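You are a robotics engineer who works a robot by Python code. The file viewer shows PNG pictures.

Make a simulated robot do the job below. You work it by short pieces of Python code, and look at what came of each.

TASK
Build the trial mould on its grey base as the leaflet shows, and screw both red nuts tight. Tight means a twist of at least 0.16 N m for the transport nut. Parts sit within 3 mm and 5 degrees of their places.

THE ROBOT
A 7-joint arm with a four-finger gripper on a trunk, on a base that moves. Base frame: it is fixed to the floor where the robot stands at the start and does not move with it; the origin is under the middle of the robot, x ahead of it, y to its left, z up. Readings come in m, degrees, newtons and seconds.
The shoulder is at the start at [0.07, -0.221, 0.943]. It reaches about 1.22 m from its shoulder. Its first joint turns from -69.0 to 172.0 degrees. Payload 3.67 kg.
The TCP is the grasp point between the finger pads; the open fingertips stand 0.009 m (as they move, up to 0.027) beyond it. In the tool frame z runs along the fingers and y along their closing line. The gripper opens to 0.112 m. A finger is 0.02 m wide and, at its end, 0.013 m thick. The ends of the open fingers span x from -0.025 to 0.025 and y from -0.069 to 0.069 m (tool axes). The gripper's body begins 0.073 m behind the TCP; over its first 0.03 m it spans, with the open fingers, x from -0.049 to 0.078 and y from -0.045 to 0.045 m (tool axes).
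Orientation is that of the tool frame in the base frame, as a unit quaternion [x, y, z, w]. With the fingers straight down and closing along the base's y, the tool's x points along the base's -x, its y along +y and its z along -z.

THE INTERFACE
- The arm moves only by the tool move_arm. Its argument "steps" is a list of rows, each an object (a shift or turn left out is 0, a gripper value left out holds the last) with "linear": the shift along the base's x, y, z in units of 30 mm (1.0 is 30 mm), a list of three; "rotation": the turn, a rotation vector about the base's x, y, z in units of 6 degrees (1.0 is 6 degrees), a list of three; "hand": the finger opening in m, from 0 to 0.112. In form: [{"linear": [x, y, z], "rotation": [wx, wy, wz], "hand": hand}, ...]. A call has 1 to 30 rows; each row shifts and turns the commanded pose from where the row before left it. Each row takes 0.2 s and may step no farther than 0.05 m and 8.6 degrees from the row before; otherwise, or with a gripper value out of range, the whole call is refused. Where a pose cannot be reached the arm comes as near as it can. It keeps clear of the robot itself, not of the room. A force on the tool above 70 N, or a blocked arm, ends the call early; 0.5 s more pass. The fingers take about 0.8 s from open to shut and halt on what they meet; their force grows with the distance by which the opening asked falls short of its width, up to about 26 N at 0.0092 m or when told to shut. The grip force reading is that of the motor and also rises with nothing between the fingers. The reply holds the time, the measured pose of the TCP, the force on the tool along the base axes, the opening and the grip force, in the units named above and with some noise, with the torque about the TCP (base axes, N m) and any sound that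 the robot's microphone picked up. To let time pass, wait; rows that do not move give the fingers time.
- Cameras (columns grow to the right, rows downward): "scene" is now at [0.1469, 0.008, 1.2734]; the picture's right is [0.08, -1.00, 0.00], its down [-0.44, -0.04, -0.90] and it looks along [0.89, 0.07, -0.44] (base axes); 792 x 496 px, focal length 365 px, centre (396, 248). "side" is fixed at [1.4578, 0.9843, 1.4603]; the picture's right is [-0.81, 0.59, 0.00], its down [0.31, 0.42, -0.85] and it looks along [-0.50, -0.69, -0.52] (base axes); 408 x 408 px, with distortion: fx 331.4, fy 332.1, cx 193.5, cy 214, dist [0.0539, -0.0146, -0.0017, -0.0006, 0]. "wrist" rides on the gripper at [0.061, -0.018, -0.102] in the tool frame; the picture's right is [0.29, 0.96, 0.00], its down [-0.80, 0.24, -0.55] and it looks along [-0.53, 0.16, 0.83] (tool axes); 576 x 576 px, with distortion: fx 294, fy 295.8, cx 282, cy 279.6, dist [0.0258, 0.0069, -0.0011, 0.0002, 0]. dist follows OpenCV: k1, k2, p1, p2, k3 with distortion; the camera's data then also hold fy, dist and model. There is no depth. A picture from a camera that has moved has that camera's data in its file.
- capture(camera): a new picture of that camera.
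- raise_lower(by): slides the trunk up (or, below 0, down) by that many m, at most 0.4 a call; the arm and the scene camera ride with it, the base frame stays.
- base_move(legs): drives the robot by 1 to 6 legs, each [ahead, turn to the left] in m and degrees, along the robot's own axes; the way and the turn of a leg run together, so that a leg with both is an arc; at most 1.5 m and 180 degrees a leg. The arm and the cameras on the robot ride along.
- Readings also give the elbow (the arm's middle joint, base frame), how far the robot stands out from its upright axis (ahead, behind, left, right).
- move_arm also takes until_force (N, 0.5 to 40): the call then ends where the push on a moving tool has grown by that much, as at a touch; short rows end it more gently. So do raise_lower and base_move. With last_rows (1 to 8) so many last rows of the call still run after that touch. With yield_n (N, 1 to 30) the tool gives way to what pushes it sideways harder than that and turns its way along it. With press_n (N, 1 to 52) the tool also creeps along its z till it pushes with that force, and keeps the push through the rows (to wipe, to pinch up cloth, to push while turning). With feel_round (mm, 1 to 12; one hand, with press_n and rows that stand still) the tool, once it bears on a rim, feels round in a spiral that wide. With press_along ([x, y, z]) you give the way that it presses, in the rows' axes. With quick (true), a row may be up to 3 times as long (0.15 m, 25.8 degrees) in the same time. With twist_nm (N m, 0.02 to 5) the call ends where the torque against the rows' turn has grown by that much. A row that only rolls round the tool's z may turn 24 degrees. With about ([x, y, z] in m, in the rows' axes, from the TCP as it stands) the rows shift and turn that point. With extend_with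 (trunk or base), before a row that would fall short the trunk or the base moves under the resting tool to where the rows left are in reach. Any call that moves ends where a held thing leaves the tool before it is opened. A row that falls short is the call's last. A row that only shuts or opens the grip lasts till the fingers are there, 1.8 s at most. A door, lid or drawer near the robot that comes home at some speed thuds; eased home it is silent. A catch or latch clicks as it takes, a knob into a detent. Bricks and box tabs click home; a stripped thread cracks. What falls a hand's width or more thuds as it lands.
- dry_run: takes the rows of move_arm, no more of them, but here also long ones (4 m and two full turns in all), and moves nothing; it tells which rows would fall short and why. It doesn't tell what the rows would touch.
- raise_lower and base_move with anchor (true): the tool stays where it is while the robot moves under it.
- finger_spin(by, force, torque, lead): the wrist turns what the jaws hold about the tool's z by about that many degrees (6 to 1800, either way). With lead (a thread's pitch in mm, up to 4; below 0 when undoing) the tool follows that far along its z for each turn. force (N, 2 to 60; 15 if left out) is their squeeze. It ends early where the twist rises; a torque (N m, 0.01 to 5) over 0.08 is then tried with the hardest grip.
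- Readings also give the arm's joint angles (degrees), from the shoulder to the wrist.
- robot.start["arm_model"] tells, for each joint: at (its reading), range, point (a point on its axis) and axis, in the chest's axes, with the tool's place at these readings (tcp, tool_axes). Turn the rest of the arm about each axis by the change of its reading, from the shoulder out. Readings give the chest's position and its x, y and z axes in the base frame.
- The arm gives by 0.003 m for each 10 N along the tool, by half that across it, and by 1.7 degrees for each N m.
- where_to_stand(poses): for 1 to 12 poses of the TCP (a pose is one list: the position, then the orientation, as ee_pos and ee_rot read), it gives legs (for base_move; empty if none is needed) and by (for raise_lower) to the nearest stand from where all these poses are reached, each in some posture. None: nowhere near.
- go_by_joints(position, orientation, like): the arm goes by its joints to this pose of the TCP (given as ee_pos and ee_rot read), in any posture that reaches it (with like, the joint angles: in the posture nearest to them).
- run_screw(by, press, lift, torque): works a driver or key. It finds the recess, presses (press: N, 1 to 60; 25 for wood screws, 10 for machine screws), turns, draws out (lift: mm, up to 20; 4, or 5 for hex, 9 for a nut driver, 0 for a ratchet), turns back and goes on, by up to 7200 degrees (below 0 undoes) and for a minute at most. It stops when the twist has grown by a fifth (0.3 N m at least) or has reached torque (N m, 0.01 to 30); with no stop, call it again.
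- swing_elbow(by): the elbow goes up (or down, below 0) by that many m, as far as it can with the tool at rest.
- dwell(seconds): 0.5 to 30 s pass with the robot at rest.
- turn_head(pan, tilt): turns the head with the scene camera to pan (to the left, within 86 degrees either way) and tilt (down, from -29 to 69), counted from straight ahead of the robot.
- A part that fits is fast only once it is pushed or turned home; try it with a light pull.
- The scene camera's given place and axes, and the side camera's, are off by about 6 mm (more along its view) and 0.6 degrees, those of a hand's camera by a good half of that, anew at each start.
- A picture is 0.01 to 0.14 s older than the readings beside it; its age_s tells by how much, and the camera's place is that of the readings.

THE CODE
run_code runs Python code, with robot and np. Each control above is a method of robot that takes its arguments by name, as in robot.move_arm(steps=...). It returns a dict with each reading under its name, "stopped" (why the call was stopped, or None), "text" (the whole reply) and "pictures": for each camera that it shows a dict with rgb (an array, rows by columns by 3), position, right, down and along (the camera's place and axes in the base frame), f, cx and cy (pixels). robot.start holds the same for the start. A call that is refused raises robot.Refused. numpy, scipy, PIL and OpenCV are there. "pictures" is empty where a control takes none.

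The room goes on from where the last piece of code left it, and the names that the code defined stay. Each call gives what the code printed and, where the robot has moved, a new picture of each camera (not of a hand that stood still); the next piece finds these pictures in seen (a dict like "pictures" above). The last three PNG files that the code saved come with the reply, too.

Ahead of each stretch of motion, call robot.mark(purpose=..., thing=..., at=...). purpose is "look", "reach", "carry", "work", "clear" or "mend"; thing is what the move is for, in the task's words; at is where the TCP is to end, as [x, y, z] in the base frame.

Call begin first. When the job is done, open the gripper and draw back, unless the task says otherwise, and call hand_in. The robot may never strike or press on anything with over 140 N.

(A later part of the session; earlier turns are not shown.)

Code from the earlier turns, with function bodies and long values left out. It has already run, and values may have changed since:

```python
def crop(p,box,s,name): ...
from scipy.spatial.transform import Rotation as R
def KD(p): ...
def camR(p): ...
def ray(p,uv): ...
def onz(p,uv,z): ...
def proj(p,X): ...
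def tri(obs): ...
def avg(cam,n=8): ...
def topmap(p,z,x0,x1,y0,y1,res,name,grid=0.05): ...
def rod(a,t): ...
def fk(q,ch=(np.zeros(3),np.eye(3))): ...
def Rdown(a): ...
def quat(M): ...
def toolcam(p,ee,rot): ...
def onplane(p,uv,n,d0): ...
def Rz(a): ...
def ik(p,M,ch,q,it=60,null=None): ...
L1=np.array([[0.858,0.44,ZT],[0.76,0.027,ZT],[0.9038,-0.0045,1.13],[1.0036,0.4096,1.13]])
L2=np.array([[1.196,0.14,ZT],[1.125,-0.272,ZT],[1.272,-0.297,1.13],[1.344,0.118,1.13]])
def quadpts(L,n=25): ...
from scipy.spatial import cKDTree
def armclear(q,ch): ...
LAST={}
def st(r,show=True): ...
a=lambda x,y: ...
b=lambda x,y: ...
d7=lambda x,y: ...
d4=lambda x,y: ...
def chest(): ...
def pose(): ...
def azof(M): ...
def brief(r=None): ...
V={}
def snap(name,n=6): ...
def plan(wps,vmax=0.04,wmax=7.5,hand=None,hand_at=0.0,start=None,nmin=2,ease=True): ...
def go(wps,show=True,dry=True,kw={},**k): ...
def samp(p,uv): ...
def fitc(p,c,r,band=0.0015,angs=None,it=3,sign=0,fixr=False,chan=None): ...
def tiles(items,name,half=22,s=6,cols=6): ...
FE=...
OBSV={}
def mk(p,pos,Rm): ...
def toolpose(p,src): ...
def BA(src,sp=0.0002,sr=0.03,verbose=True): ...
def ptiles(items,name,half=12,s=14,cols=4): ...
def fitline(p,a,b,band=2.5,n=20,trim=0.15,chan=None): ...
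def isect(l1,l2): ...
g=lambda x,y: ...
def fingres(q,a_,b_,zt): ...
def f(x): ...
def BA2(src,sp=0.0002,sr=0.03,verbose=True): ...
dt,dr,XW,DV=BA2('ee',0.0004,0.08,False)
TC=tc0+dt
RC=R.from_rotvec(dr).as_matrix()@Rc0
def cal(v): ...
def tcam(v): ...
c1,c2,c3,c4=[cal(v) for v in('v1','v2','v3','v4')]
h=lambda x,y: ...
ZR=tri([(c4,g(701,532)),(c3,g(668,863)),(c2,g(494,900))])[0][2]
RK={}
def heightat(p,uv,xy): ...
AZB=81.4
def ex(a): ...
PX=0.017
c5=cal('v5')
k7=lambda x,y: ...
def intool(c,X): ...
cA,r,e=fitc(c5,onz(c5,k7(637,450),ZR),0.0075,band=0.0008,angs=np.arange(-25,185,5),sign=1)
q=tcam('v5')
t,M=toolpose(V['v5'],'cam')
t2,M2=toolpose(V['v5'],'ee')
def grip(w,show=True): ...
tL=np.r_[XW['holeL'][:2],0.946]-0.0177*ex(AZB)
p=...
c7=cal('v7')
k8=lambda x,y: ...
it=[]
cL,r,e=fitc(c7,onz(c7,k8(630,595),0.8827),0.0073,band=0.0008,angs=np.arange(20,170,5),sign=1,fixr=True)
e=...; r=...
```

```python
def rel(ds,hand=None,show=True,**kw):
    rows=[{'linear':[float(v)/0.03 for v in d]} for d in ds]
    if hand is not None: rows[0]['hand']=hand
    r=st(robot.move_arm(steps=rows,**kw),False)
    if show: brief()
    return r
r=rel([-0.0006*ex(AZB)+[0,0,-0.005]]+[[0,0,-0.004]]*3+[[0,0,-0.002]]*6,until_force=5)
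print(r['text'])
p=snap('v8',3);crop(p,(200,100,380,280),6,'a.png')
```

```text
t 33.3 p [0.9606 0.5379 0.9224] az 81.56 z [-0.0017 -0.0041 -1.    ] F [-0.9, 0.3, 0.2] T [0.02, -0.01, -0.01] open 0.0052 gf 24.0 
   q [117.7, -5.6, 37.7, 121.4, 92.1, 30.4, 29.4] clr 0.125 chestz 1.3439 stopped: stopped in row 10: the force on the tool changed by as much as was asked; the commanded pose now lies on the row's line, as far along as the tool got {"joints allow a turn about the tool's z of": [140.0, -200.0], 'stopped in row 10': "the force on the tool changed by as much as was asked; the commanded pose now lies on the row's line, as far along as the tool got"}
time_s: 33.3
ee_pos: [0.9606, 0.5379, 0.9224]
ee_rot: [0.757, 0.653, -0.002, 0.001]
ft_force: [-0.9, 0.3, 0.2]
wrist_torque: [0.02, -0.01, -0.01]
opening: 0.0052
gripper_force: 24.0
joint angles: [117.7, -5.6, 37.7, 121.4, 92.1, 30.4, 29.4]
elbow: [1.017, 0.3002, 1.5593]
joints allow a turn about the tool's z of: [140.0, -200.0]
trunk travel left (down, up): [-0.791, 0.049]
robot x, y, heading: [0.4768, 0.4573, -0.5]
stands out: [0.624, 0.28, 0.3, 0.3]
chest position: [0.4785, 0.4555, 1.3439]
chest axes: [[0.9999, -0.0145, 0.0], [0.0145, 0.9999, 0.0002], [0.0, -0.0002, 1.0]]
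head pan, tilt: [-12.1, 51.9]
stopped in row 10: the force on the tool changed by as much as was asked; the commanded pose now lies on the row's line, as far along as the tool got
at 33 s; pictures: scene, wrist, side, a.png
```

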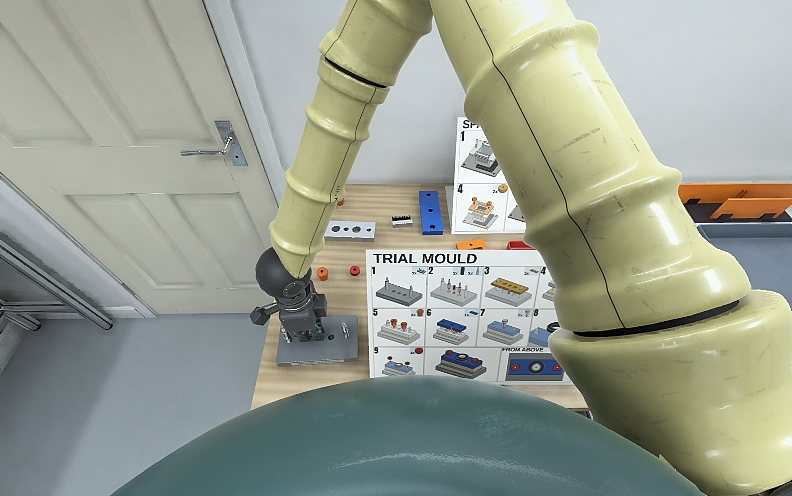

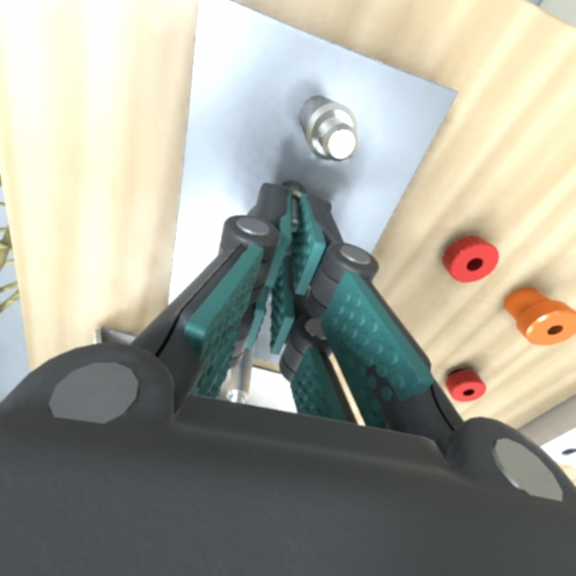

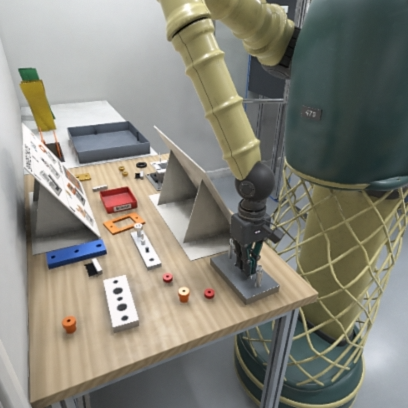

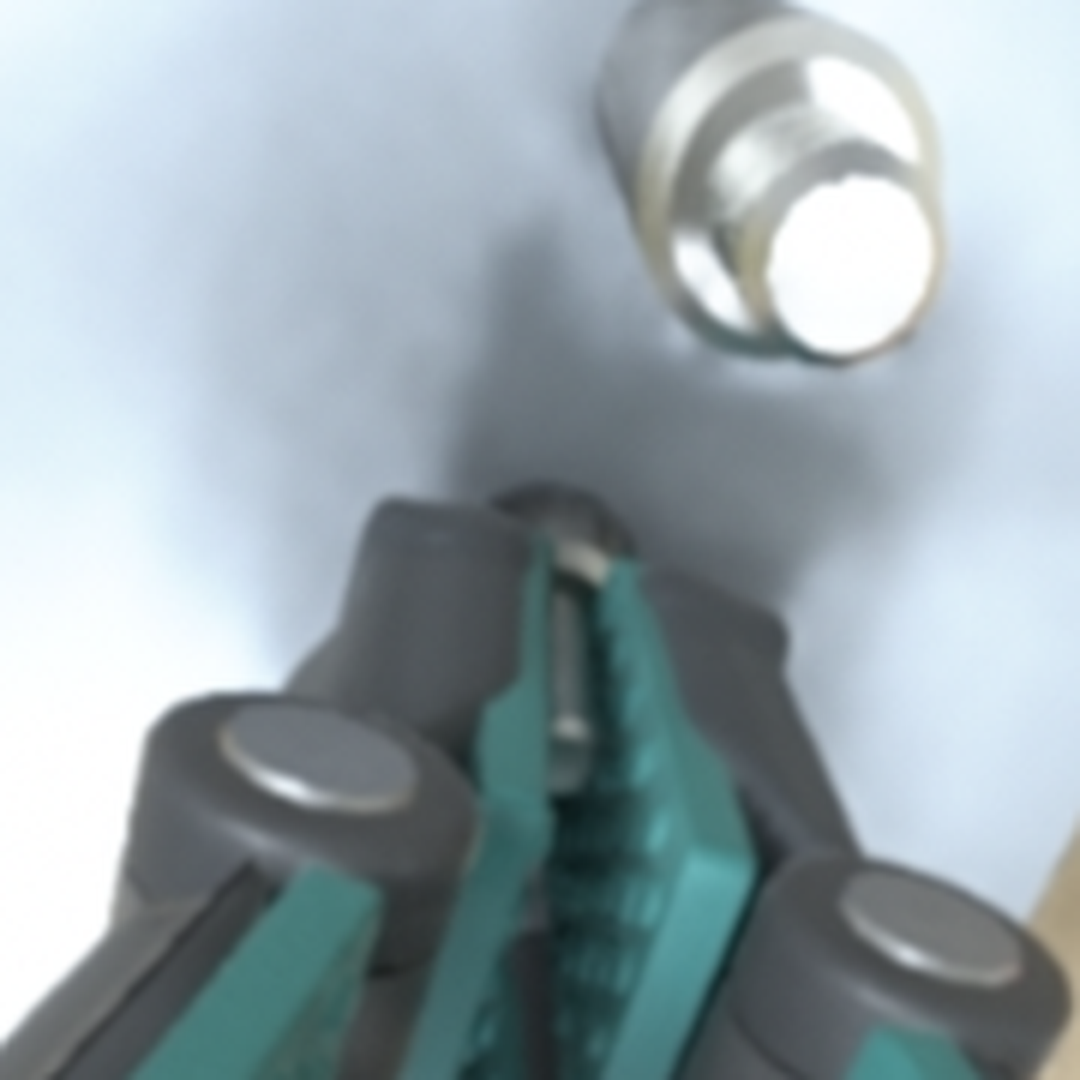

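```python
L1e=L1+[-0.012,-0.005,-0.005];L2e=L2+[-0.010,-0.002,-0.005]
GUS=np.array([[0.975*u+0.222*v,-0.222*u+0.975*v,z] for v in(0.53,0.27) for u in np.linspace(0.87,0.91,5) for z in np.linspace(0.86,1.08,30) if u<0.91-(z-0.86)*0.18])
OBS=cKDTree(np.vstack([quadpts(L1e,100),quadpts(L2e,100),GUS]))
def boxpts(lo,hi,n=6): return np.array(np.meshgrid(*[np.linspace(a,b,n) for a,b in zip(lo,hi)])).reshape(3,-1).T
def handpts(w):
    cam=TC+boxpts([-0.018,-0.018,-0.04],[0.018,0.018,0.0],4)@RC.T
    return np.vstack([boxpts([-0.049,-0.045,-0.16],[0.04,0.045,-0.073]),cam,boxpts([-0.027,-w/2-0.023,-0.073],[0.027,w/2+0.023,-0.012]),boxpts([-0.025,-w/2-0.013,-0.012],[0.025,w/2+0.013,0.027],4)])
def handclear(rows,w=0.02,start=None):
    p,M=start if start is not None else pose();H=handpts(w);out=[]
    for r in rows:
        p=p+np.array(r.get('linear',[0,0,0]))*0.03;M=R.from_rotvec(np.radians(np.array(r.get('rotation',[0,0,0]))*6)).as_matrix()@M
        out.append(OBS.query(p+H@M.T)[0].min())
    return np.array(out)
print('black top',heightat(c5,k7(441,1018),RK['K']+cA-RK['A']))
tK=np.r_[RK['K'][:2]+[-0.0004,0.0005],0.903]-PX*ex(155)
p0=pose()[0]
wp=[(p0+[0,0,0.03],AZB),(p0+[0.02,-0.003,0.062],84),([1.06,0.515,0.995],100),([1.135,0.42,0.995],125),(tK+[0.002,0.015,0.06],152),(tK+[0,0,0.025],155)]
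hc=handclear(plan(wp));print(hc.round(3))
if hc.min()>0.03:
    robot.mark(purpose='clear',thing='first core pin',at=list(p0+[0,0,0.03]))
    grip(0.02,False)
    robot.mark(purpose='reach',thing='black centre pin',at=list(tK))
    go(wp)
    p=snap('v9');crop(p,(180,100,400,280),6,'a.png')
    crop(avg('scene',3),(265,295,375,375),9,'b.png')
```

```text
black top [1.1126 0.2966 0.885 ]
[0.075 0.076 0.075 0.067 0.064 0.078 0.095 0.09  0.063 0.05  0.06  0.066 0.067 0.065]
t 37.9 p [1.1319 0.2901 0.9288] az 154.93 z [ 0.0043  0.0011 -1.    ] F [1.2, 0.6, -0.2] T [-0.01, -0.03, 0.0] open 0.0202 gf 0.0 
   q [112.2, 30.1, 36.0, 112.4, 94.7, 44.3, -84.7] clr 0.162 chestz 1.3435 stopped: None {"joints allow a turn about the tool's z of": [300.0, -80.0]}
   err [3.2709 1.163  0.8   ]
at 38 s; pictures: scene, wrist, side, a.png, b.png
```

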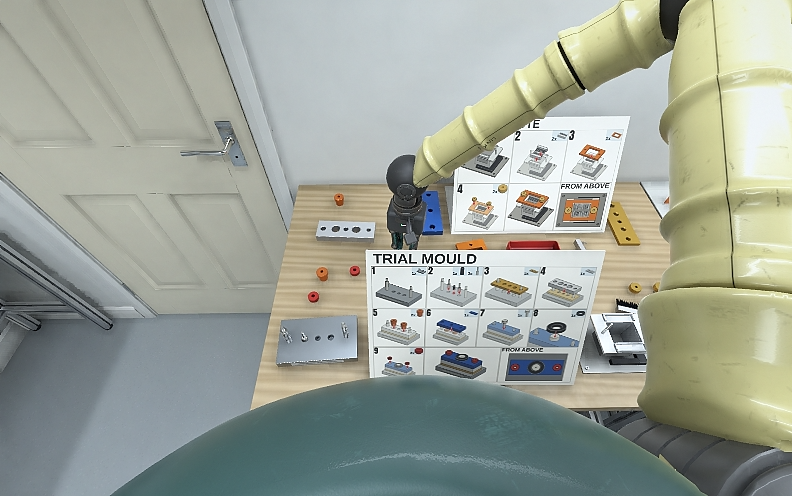

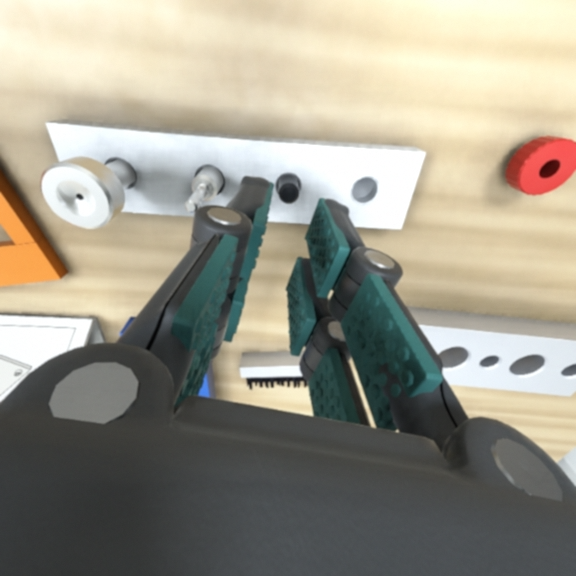

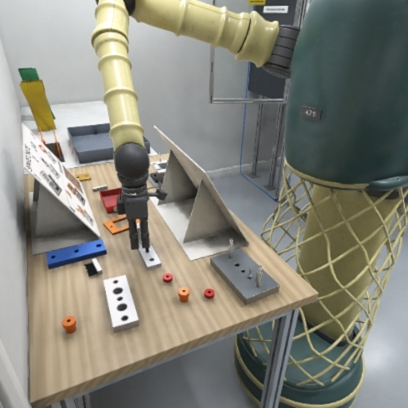

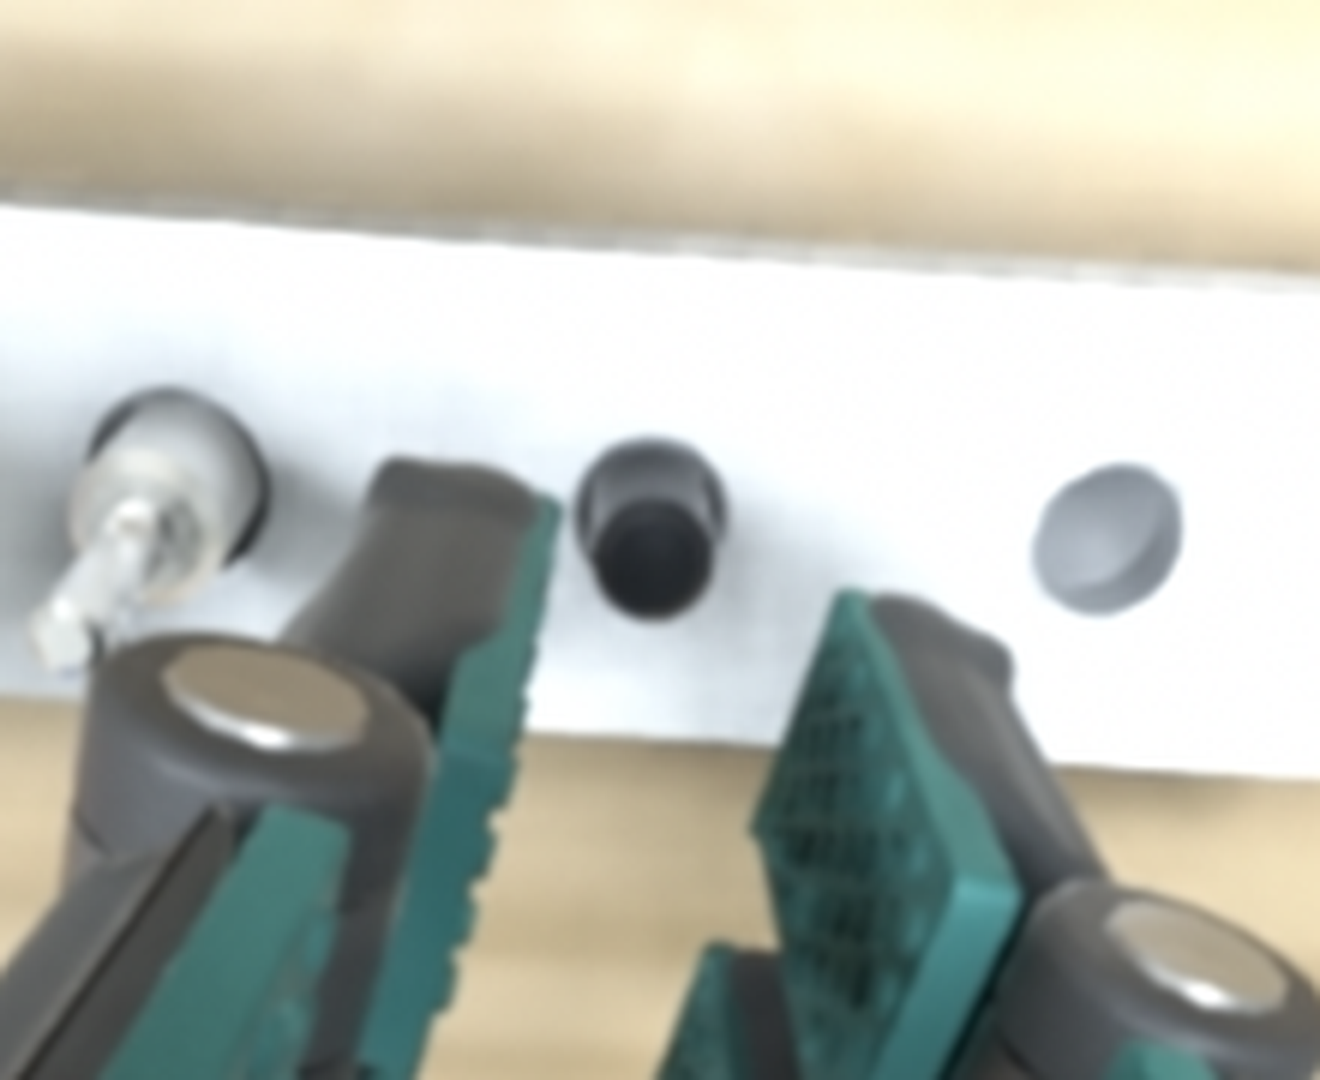

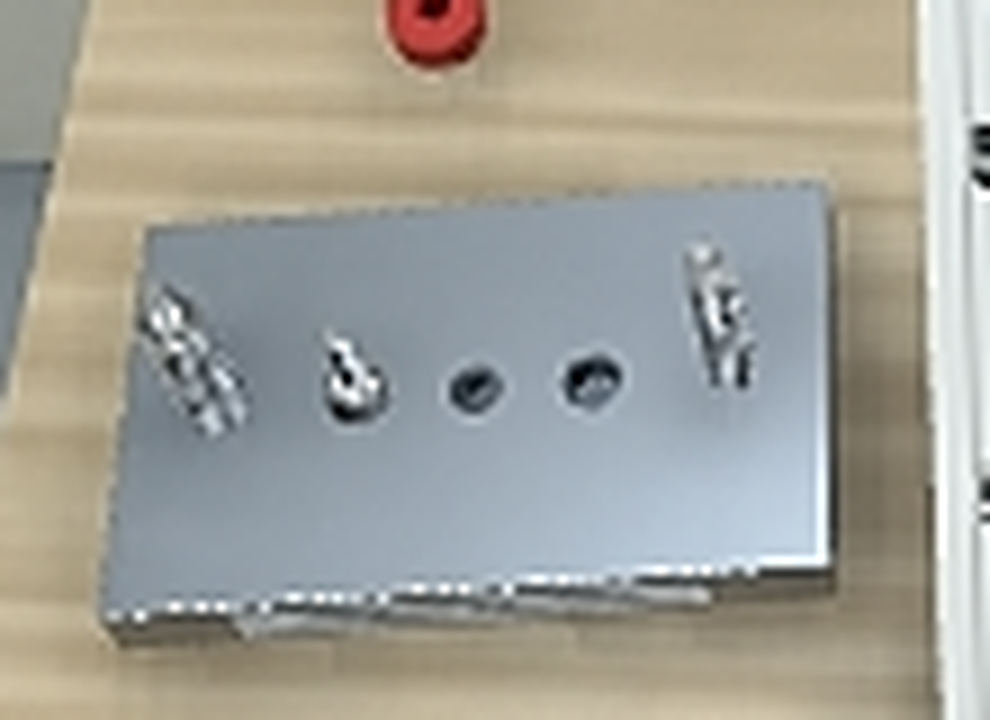

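```python
c9=cal('v9');k9=lambda x,y:np.array([180+x/6-.5,100+y/6-.5])
R9={}
for k,uv,r,an in[('A',k9(1108,538),0.0075,None),('K',k9(651,518),0.0065,np.arange(55,255,5)),('B',k9(178,485),0.0075,np.arange(30,210,5)),('S',(120,174),0.0075,np.arange(20,200,5))]:
    c,r,e=fitc(c9,onz(c9,uv,ZR),r,band=0.001,angs=an,sign=1);print(k,c,r,e,intool(c9,c));R9[k]=c
print('top',heightat(c9,k9(652,562),R9['K']),'bush',heightat(c9,(78,196),R9['S']))
c,r,e=fitc(c9,XW['nut2'],0.0038,band=0.002,sign=1,it=4);print('nut2',(c-XW['nut2'])*1e3,r,e)
tK=np.r_[R9['K'][:2],0.903]-PX*ex(155)
go([(tK+[0,0,0.012],155),(tK,155)],vmax=0.015)
p=snap('v10',3);c10=cal('v10')
c,r,e=fitc(c10,R9['K'],0.0065,band=0.0015,angs=np.arange(75,235,5),sign=1,it=4);print(c,r,e,intool(c10,c))
tiles([(c10,[(c,r)],'K')],'a.png',half=60,s=7)
```

```text
A [1.1238 0.3358 0.8721] 0.0064796907499505875 0.04427213671478385 [0.0269 0.0378 0.0567]
K [1.1158 0.2965 0.8721] 0.006673979080393786 0.04336115623783664 [ 0.0175 -0.0012  0.0567]
B [1.107  0.2569 0.8721] 0.007698151156579231 0.03672550631961105 [ 0.0086 -0.0408  0.0566]
S [1.0977 0.2132 0.8721] 0.007750204498038489 0.05725949483867736 [-0.0014 -0.0843  0.0565]
top [1.1158 0.2965 0.8841] bush [1.0973 0.2131 0.9085]
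nut2 [1.3204 0.3136 0.    ] 0.004140308187762023 0.036682912824287275
t 38.8 p [1.1279 0.2879 0.902 ] az 154.93 z [ 0.0043  0.0011 -1.    ] F [-0.2, 0.0, -0.3] T [-0.01, 0.0, -0.02] open 0.0202 gf 0.0 
   q [110.0, 29.4, 35.3, 111.3, 92.7, 42.7, -83.6] clr 0.157 chestz 1.3435 stopped: None {"joints allow a turn about the tool's z of": [300.0, -80.0]}
   err [-3.2837 -1.4621 -1.    ]
[1.1132 0.2956 0.8721] 0.006808664194536984 0.03032233768191341 [0.0167 0.0007 0.0299]
at 39 s; pictures: scene, wrist, side, a.png
```

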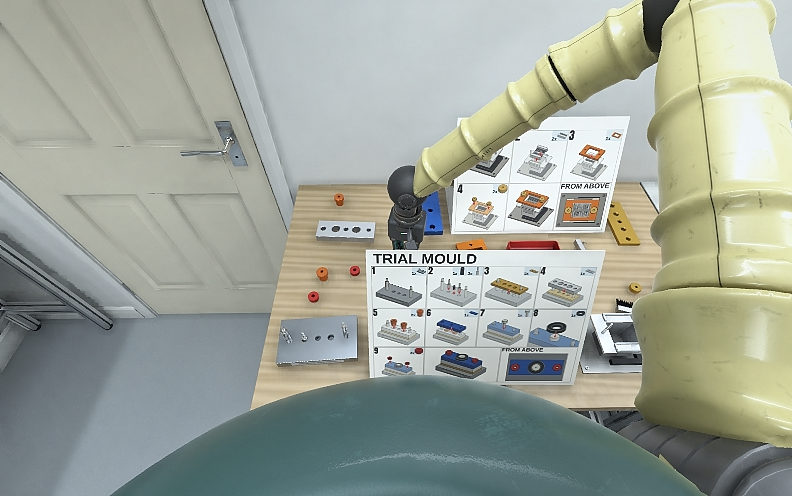

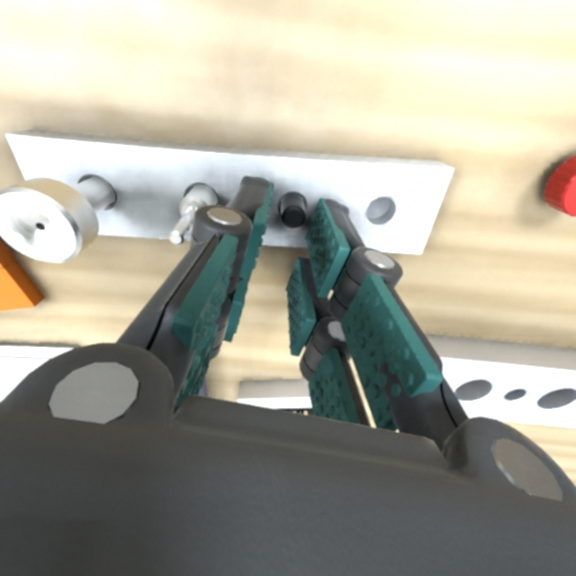

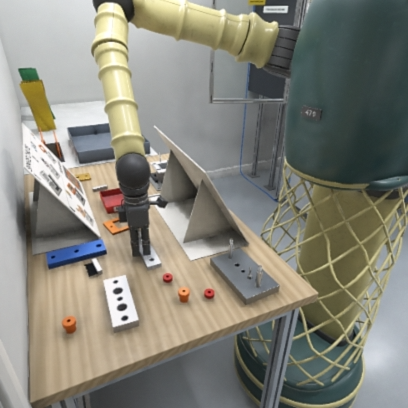

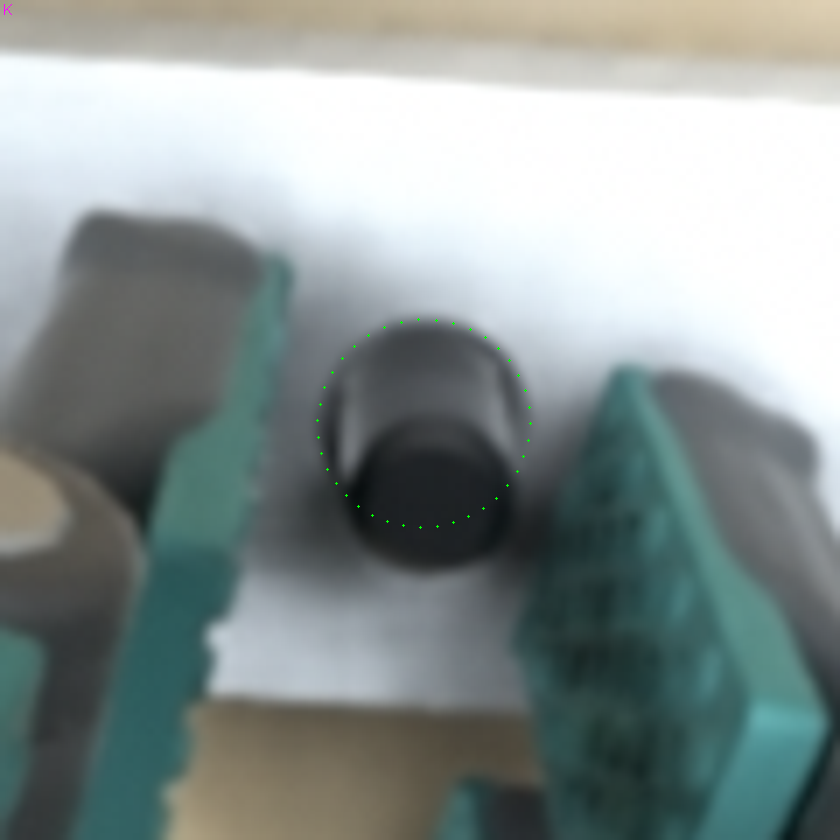

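```python
ch=chest()
print('fk v9',fk([112.2, 30.1, 36.0, 112.4, 94.7, 44.3, -84.7],ch)[0],'v10',fk(LAST['joint angles'],ch)[0], 'cam',toolpose(V['v9'],'cam')[0],toolpose(V['v10'],'cam')[0])
_snap=snap
def snap(name,n=5):
    p=_snap(name,n);p['q']=np.array(LAST['joint angles']);p['ch']=chest();return p
grip(0.004)
tM=np.r_[XW['holeM'][:2],0.931]-0.0167*ex(AZB)
p0=pose()[0]
wp=[(p0+[0,0,0.022],155),(p0+[0.003,0.02,0.07],150),([1.135,0.42,0.995],122),([1.06,0.505,0.995],95),(tM+[0.02,0,0.04],AZB),(tM,AZB)]
hc=handclear(plan(wp));print(hc.round(3))
if 0.007<LAST['opening']<0.0115 and hc.min()>0.03:
    robot.mark(purpose='carry',thing='black centre pin',at=list(tM-[0,0,0.021]))
    go(wp)
    p=snap('v11');crop(p,(200,100,380,280),7,'b.png')
```

```text
fk v9 [1.1294 0.2899 0.9281] v10 [1.1286 0.2887 0.9022] cam [1.1305 0.2911 0.9286] [1.1275 0.2896 0.9023]
t 39.4 p [1.1295 0.2905 0.9021] az 154.93 z [ 0.0024  0.0015 -1.    ] F [-1.1, -0.6, 0.1] T [0.0, -0.01, -0.01] open 0.01 gf 12.9 
   q [109.9, 29.3, 35.4, 111.3, 92.7, 42.7, -83.6] clr 0.156 chestz 1.3435 stopped: None {'mean force': [-0.04, -0.16, -0.19], "joints allow a turn about the tool's z of": [300.0, -80.0]}
[0.06  0.068 0.067 0.058 0.05  0.065 0.09  0.096 0.083 0.062 0.053 0.054 0.052 0.05  0.049]
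t 42.9 p [0.9566 0.5105 0.9314] az 81.24 z [-0.0024  0.0059 -1.    ] F [-0.6, -0.2, 0.1] T [0.01, 0.0, -0.03] open 0.01 gf 13.0 
   q [119.5, -3.5, 36.1, 124.5, 89.5, 28.9, 30.9] clr 0.111 chestz 1.3428 stopped: None {"joints allow a turn about the tool's z of": [140.0, -200.0]}
   err [-0.2776 -2.0125  0.4   ]
at 43 s; pictures: scene, wrist, side, b.png
```

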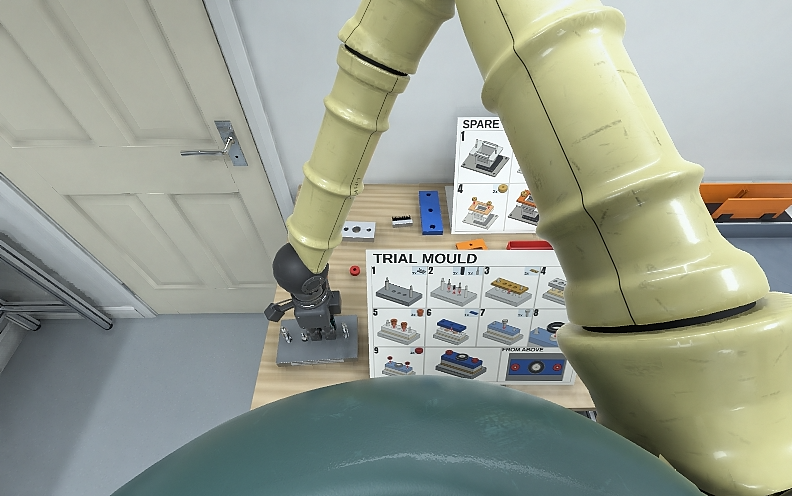

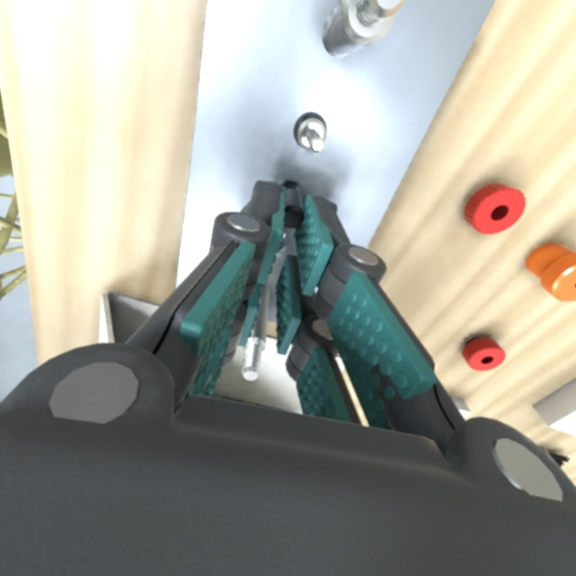

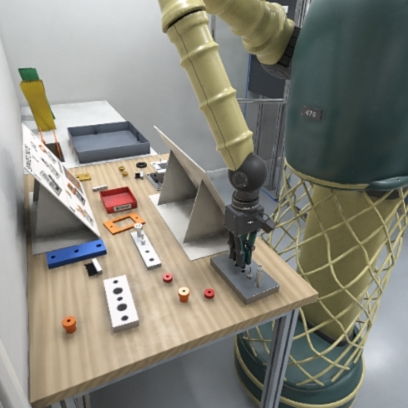

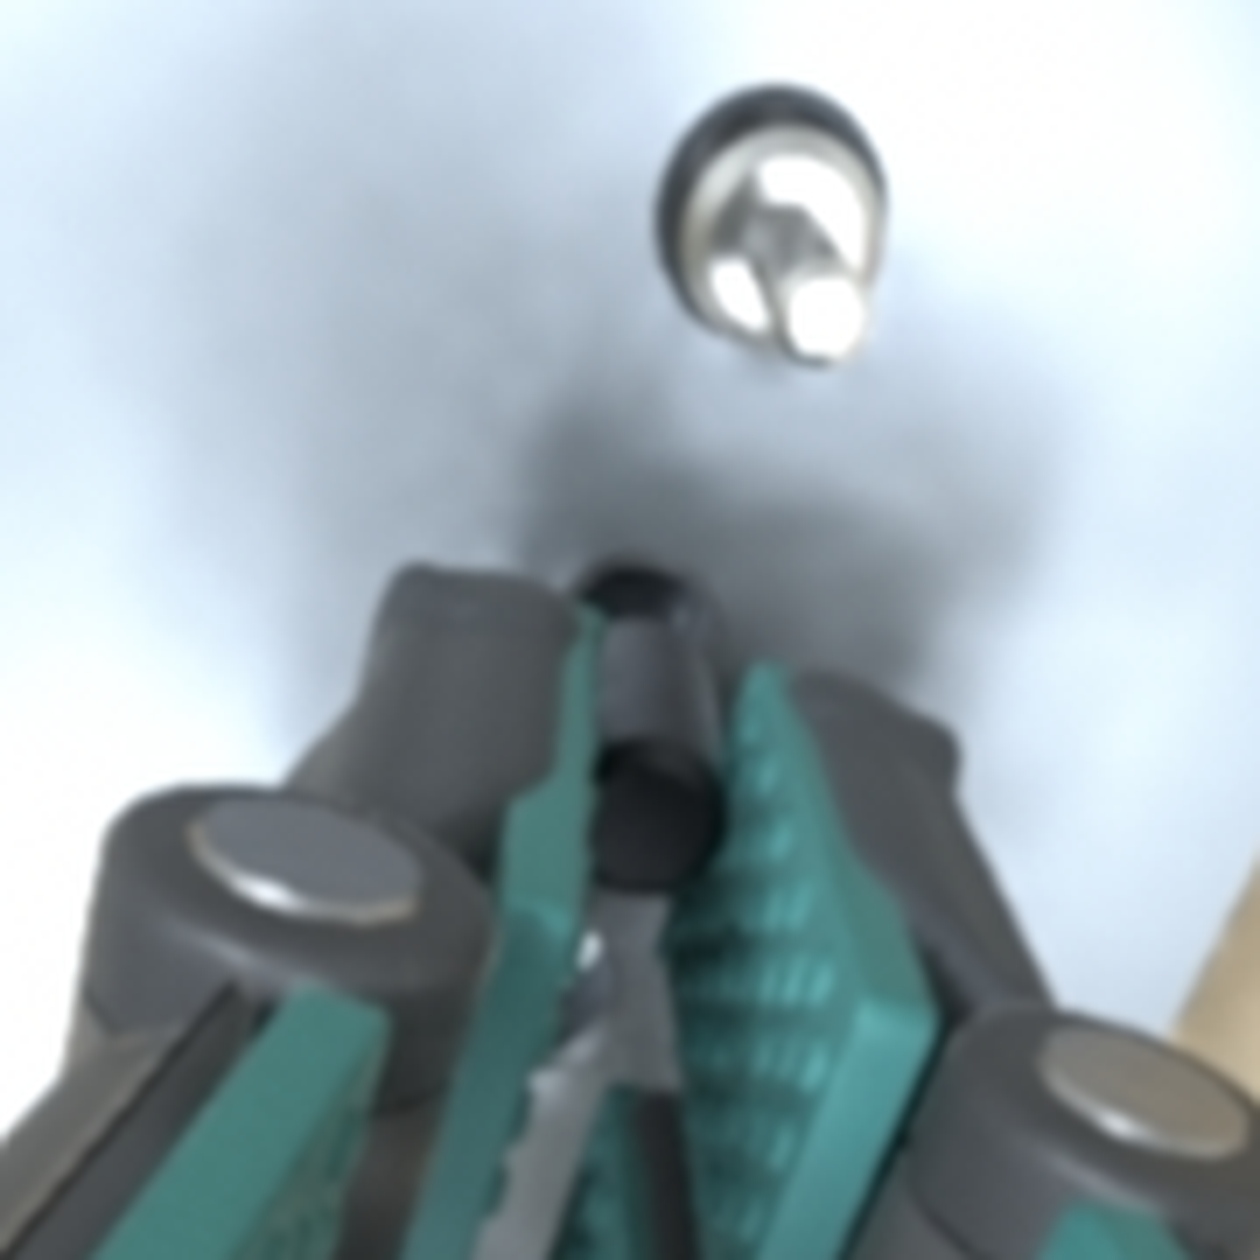

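```python
def pose():
    t,Rm,_,_=fk(LAST['joint angles'],chest())
    return 0.7*t+0.3*np.array(LAST['ee_pos']),R.from_matrix([Rm,R.from_quat(LAST['ee_rot']).as_matrix()]).mean().as_matrix()
def snap(name,n=5):
    p=_snap(name,n);p['q']=np.array(LAST['joint angles']);p['ch']=chest();p['ee_raw']=p['ee'];t,M=pose();p['ee']=t;p['rot']=np.array(quat(M));return p
p=snap('v11');c11=cal('v11');print(p['ee'],p['ee_raw'])
cL,r,e=fitc(c11,onz(c11,k8(772,212),0.8827),0.0073,band=0.0008,angs=np.arange(20,230,5),sign=1);print(cL,r,e,intool(c11,cL),'M pred',intool(c11,cL-0.028*ex(AZB)));it=[(c11,[(cL,r)],'L')]
cM,r,e=fitc(c11,cL-0.028*ex(AZB),0.0063,band=0.0008,angs=np.arange(65,135,5),sign=1,fixr=True);print(cM,r,e,intool(c11,cM));it.append((c11,[(cM,r)],'M'))
q=tcam('v11');print('pin top',onplane(q,k8(657,822),(0,0,1),0.018))
cP,r,e=fitc(q,[0.0167,0,0.039],0.005,band=0.001,angs=np.arange(-45,10,5),sign=-1,fixr=True);print('pin bottom',cP,e);it.append((q,[(cP,r),([0.0167,0,0.018],0.005)],'pin'))
tiles(it,'a.png',half=35,s=6)
```

```text
[0.957  0.5115 0.9316] [0.9566 0.5105 0.9314]
[0.9641 0.5565 0.8827] 0.007345437609606597 0.016592578642243307 [0.0453 0.0003 0.0491] M pred [0.0174 0.0003 0.049 ]
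[0.9596 0.5279 0.8827] 0.0063 0.033032093276829516 [0.0163 0.0002 0.049 ]
pin top [0.0166 0.001  0.018 ]
pin bottom [ 0.017 -0.     0.039] 0.04298822579875544
at 43 s; pictures: a.png
```

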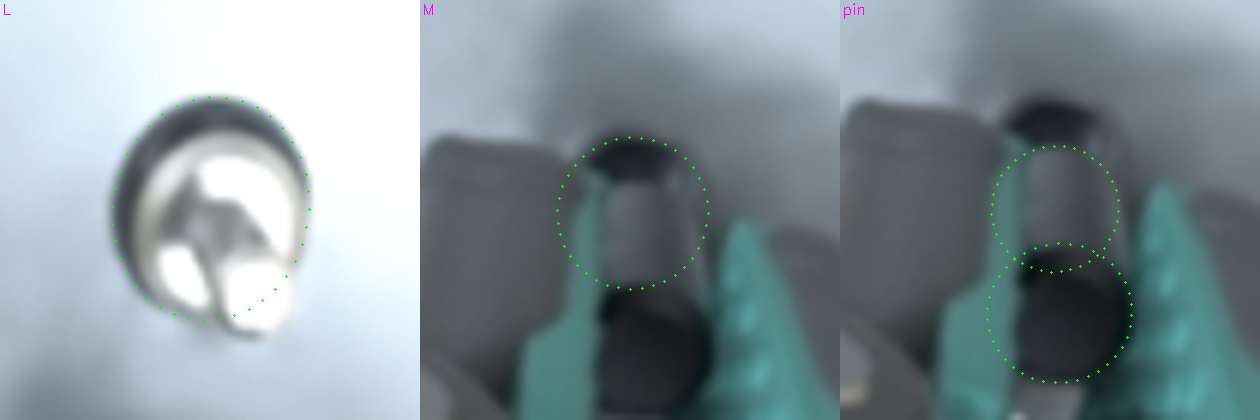

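```python
r=rel([0.0005*ex(AZB)+[0,0,-0.005]]+[[0,0,-0.004]]*3+[[0,0,-0.002]]*2,until_force=4)
p=snap('v12',3);crop(p,(200,100,380,280),6,'a.png');print(pose()[0])
```

```text
t 44.6 p [0.9568 0.5121 0.9105] az 81.33 z [-0.0025  0.0056 -1.    ] F [0.3, -1.4, 1.7] T [-0.05, -0.03, 0.0] open 0.01 gf 13.6 
   q [117.4, -4.5, 35.0, 123.4, 86.6, 28.4, 33.1] clr 0.102 chestz 1.3427 stopped: None {"joints allow a turn about the tool's z of": [140.0, -200.0]}
[0.9568 0.5121 0.9105]
at 45 s; pictures: scene, wrist, side, a.png
```

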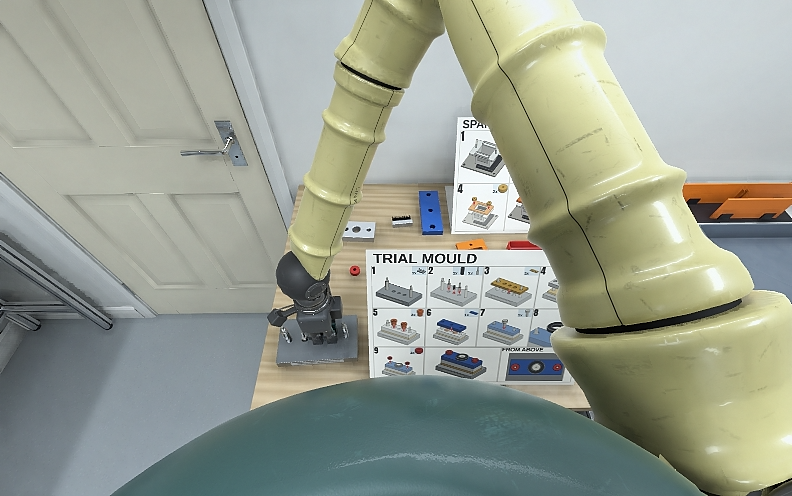

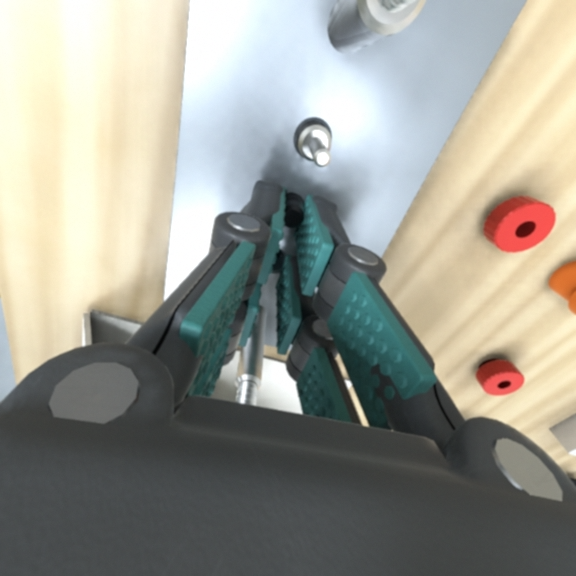

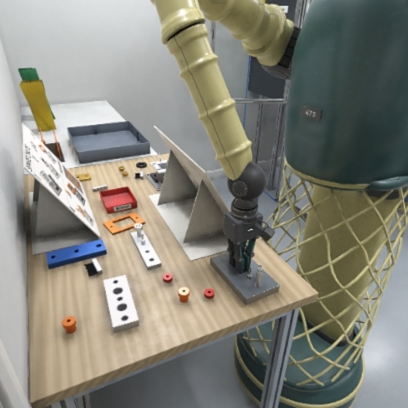

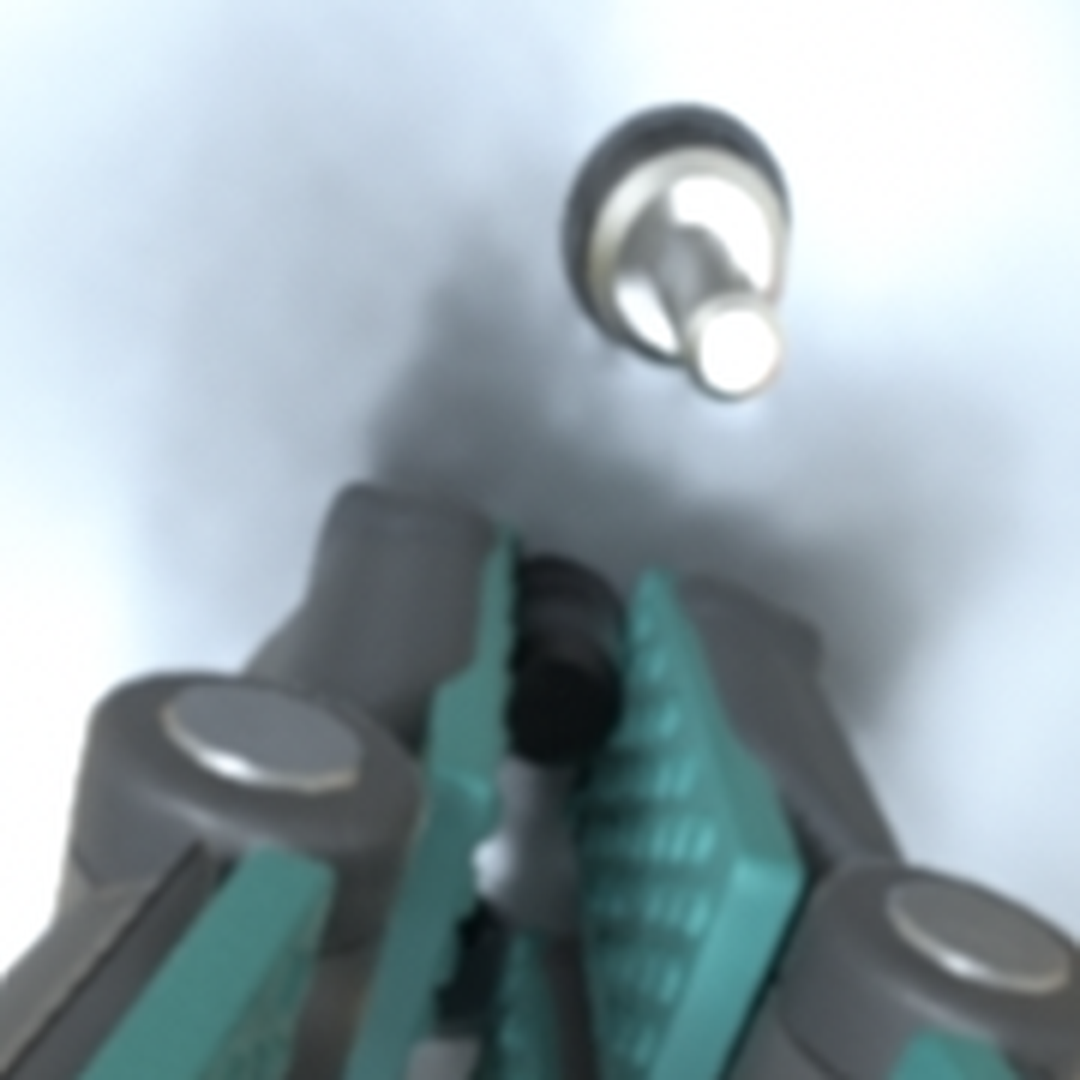

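```python
tB=np.array([1.1052,0.2566,0.916])+0.015*ex(AZB)
p0=pose()[0]
wp=[(p0+[0,0,0.025],AZB),(p0+[0.03,0.002,0.06],AZB),([1.055,0.50,0.99],AZB),([1.118,0.41,0.99],AZB),(tB+[0.004,0.02,0.045],AZB),(tB+[0,0,0.018],AZB),(tB,AZB)]
hc=handclear(plan(wp));print(hc.round(3))
if hc.min()>0.03:
    robot.mark(purpose='clear',thing='black centre pin',at=list(p0+[0,0,0.025]))
    grip(0.02,False)
    p=snap('v13',3);crop(p,(200,100,380,280),5,'b.png')
    robot.mark(purpose='reach',thing='second core pin',at=list(tB))
    go(wp)
    p=snap('v14');crop(p,(200,170,380,350),7,'a.png');c14=cal('v14')
    print(pose()[0]-tB)
```

```text
[0.048 0.051 0.058 0.057 0.052 0.063 0.08  0.085 0.091 0.094 0.089 0.086]
t 48.0 p [1.1079 0.2704 0.9142] az 81.36 z [-0.0005 -0.0014 -1.    ] F [0.9, -0.8, 0.7] T [0.01, 0.0, -0.01] open 0.02 gf 0.0 
   q [116.9, 24.6, 25.7, 114.9, 97.0, 34.2, -10.2] clr 0.145 chestz 1.3432 stopped: None {"joints allow a turn about the tool's z of": [230.0, -160.0]}
   err [ 0.157  -1.0313 -2.3   ]
[ 0.0004 -0.001  -0.0018]
at 48 s; pictures: scene, wrist, side, b.png, a.png
```

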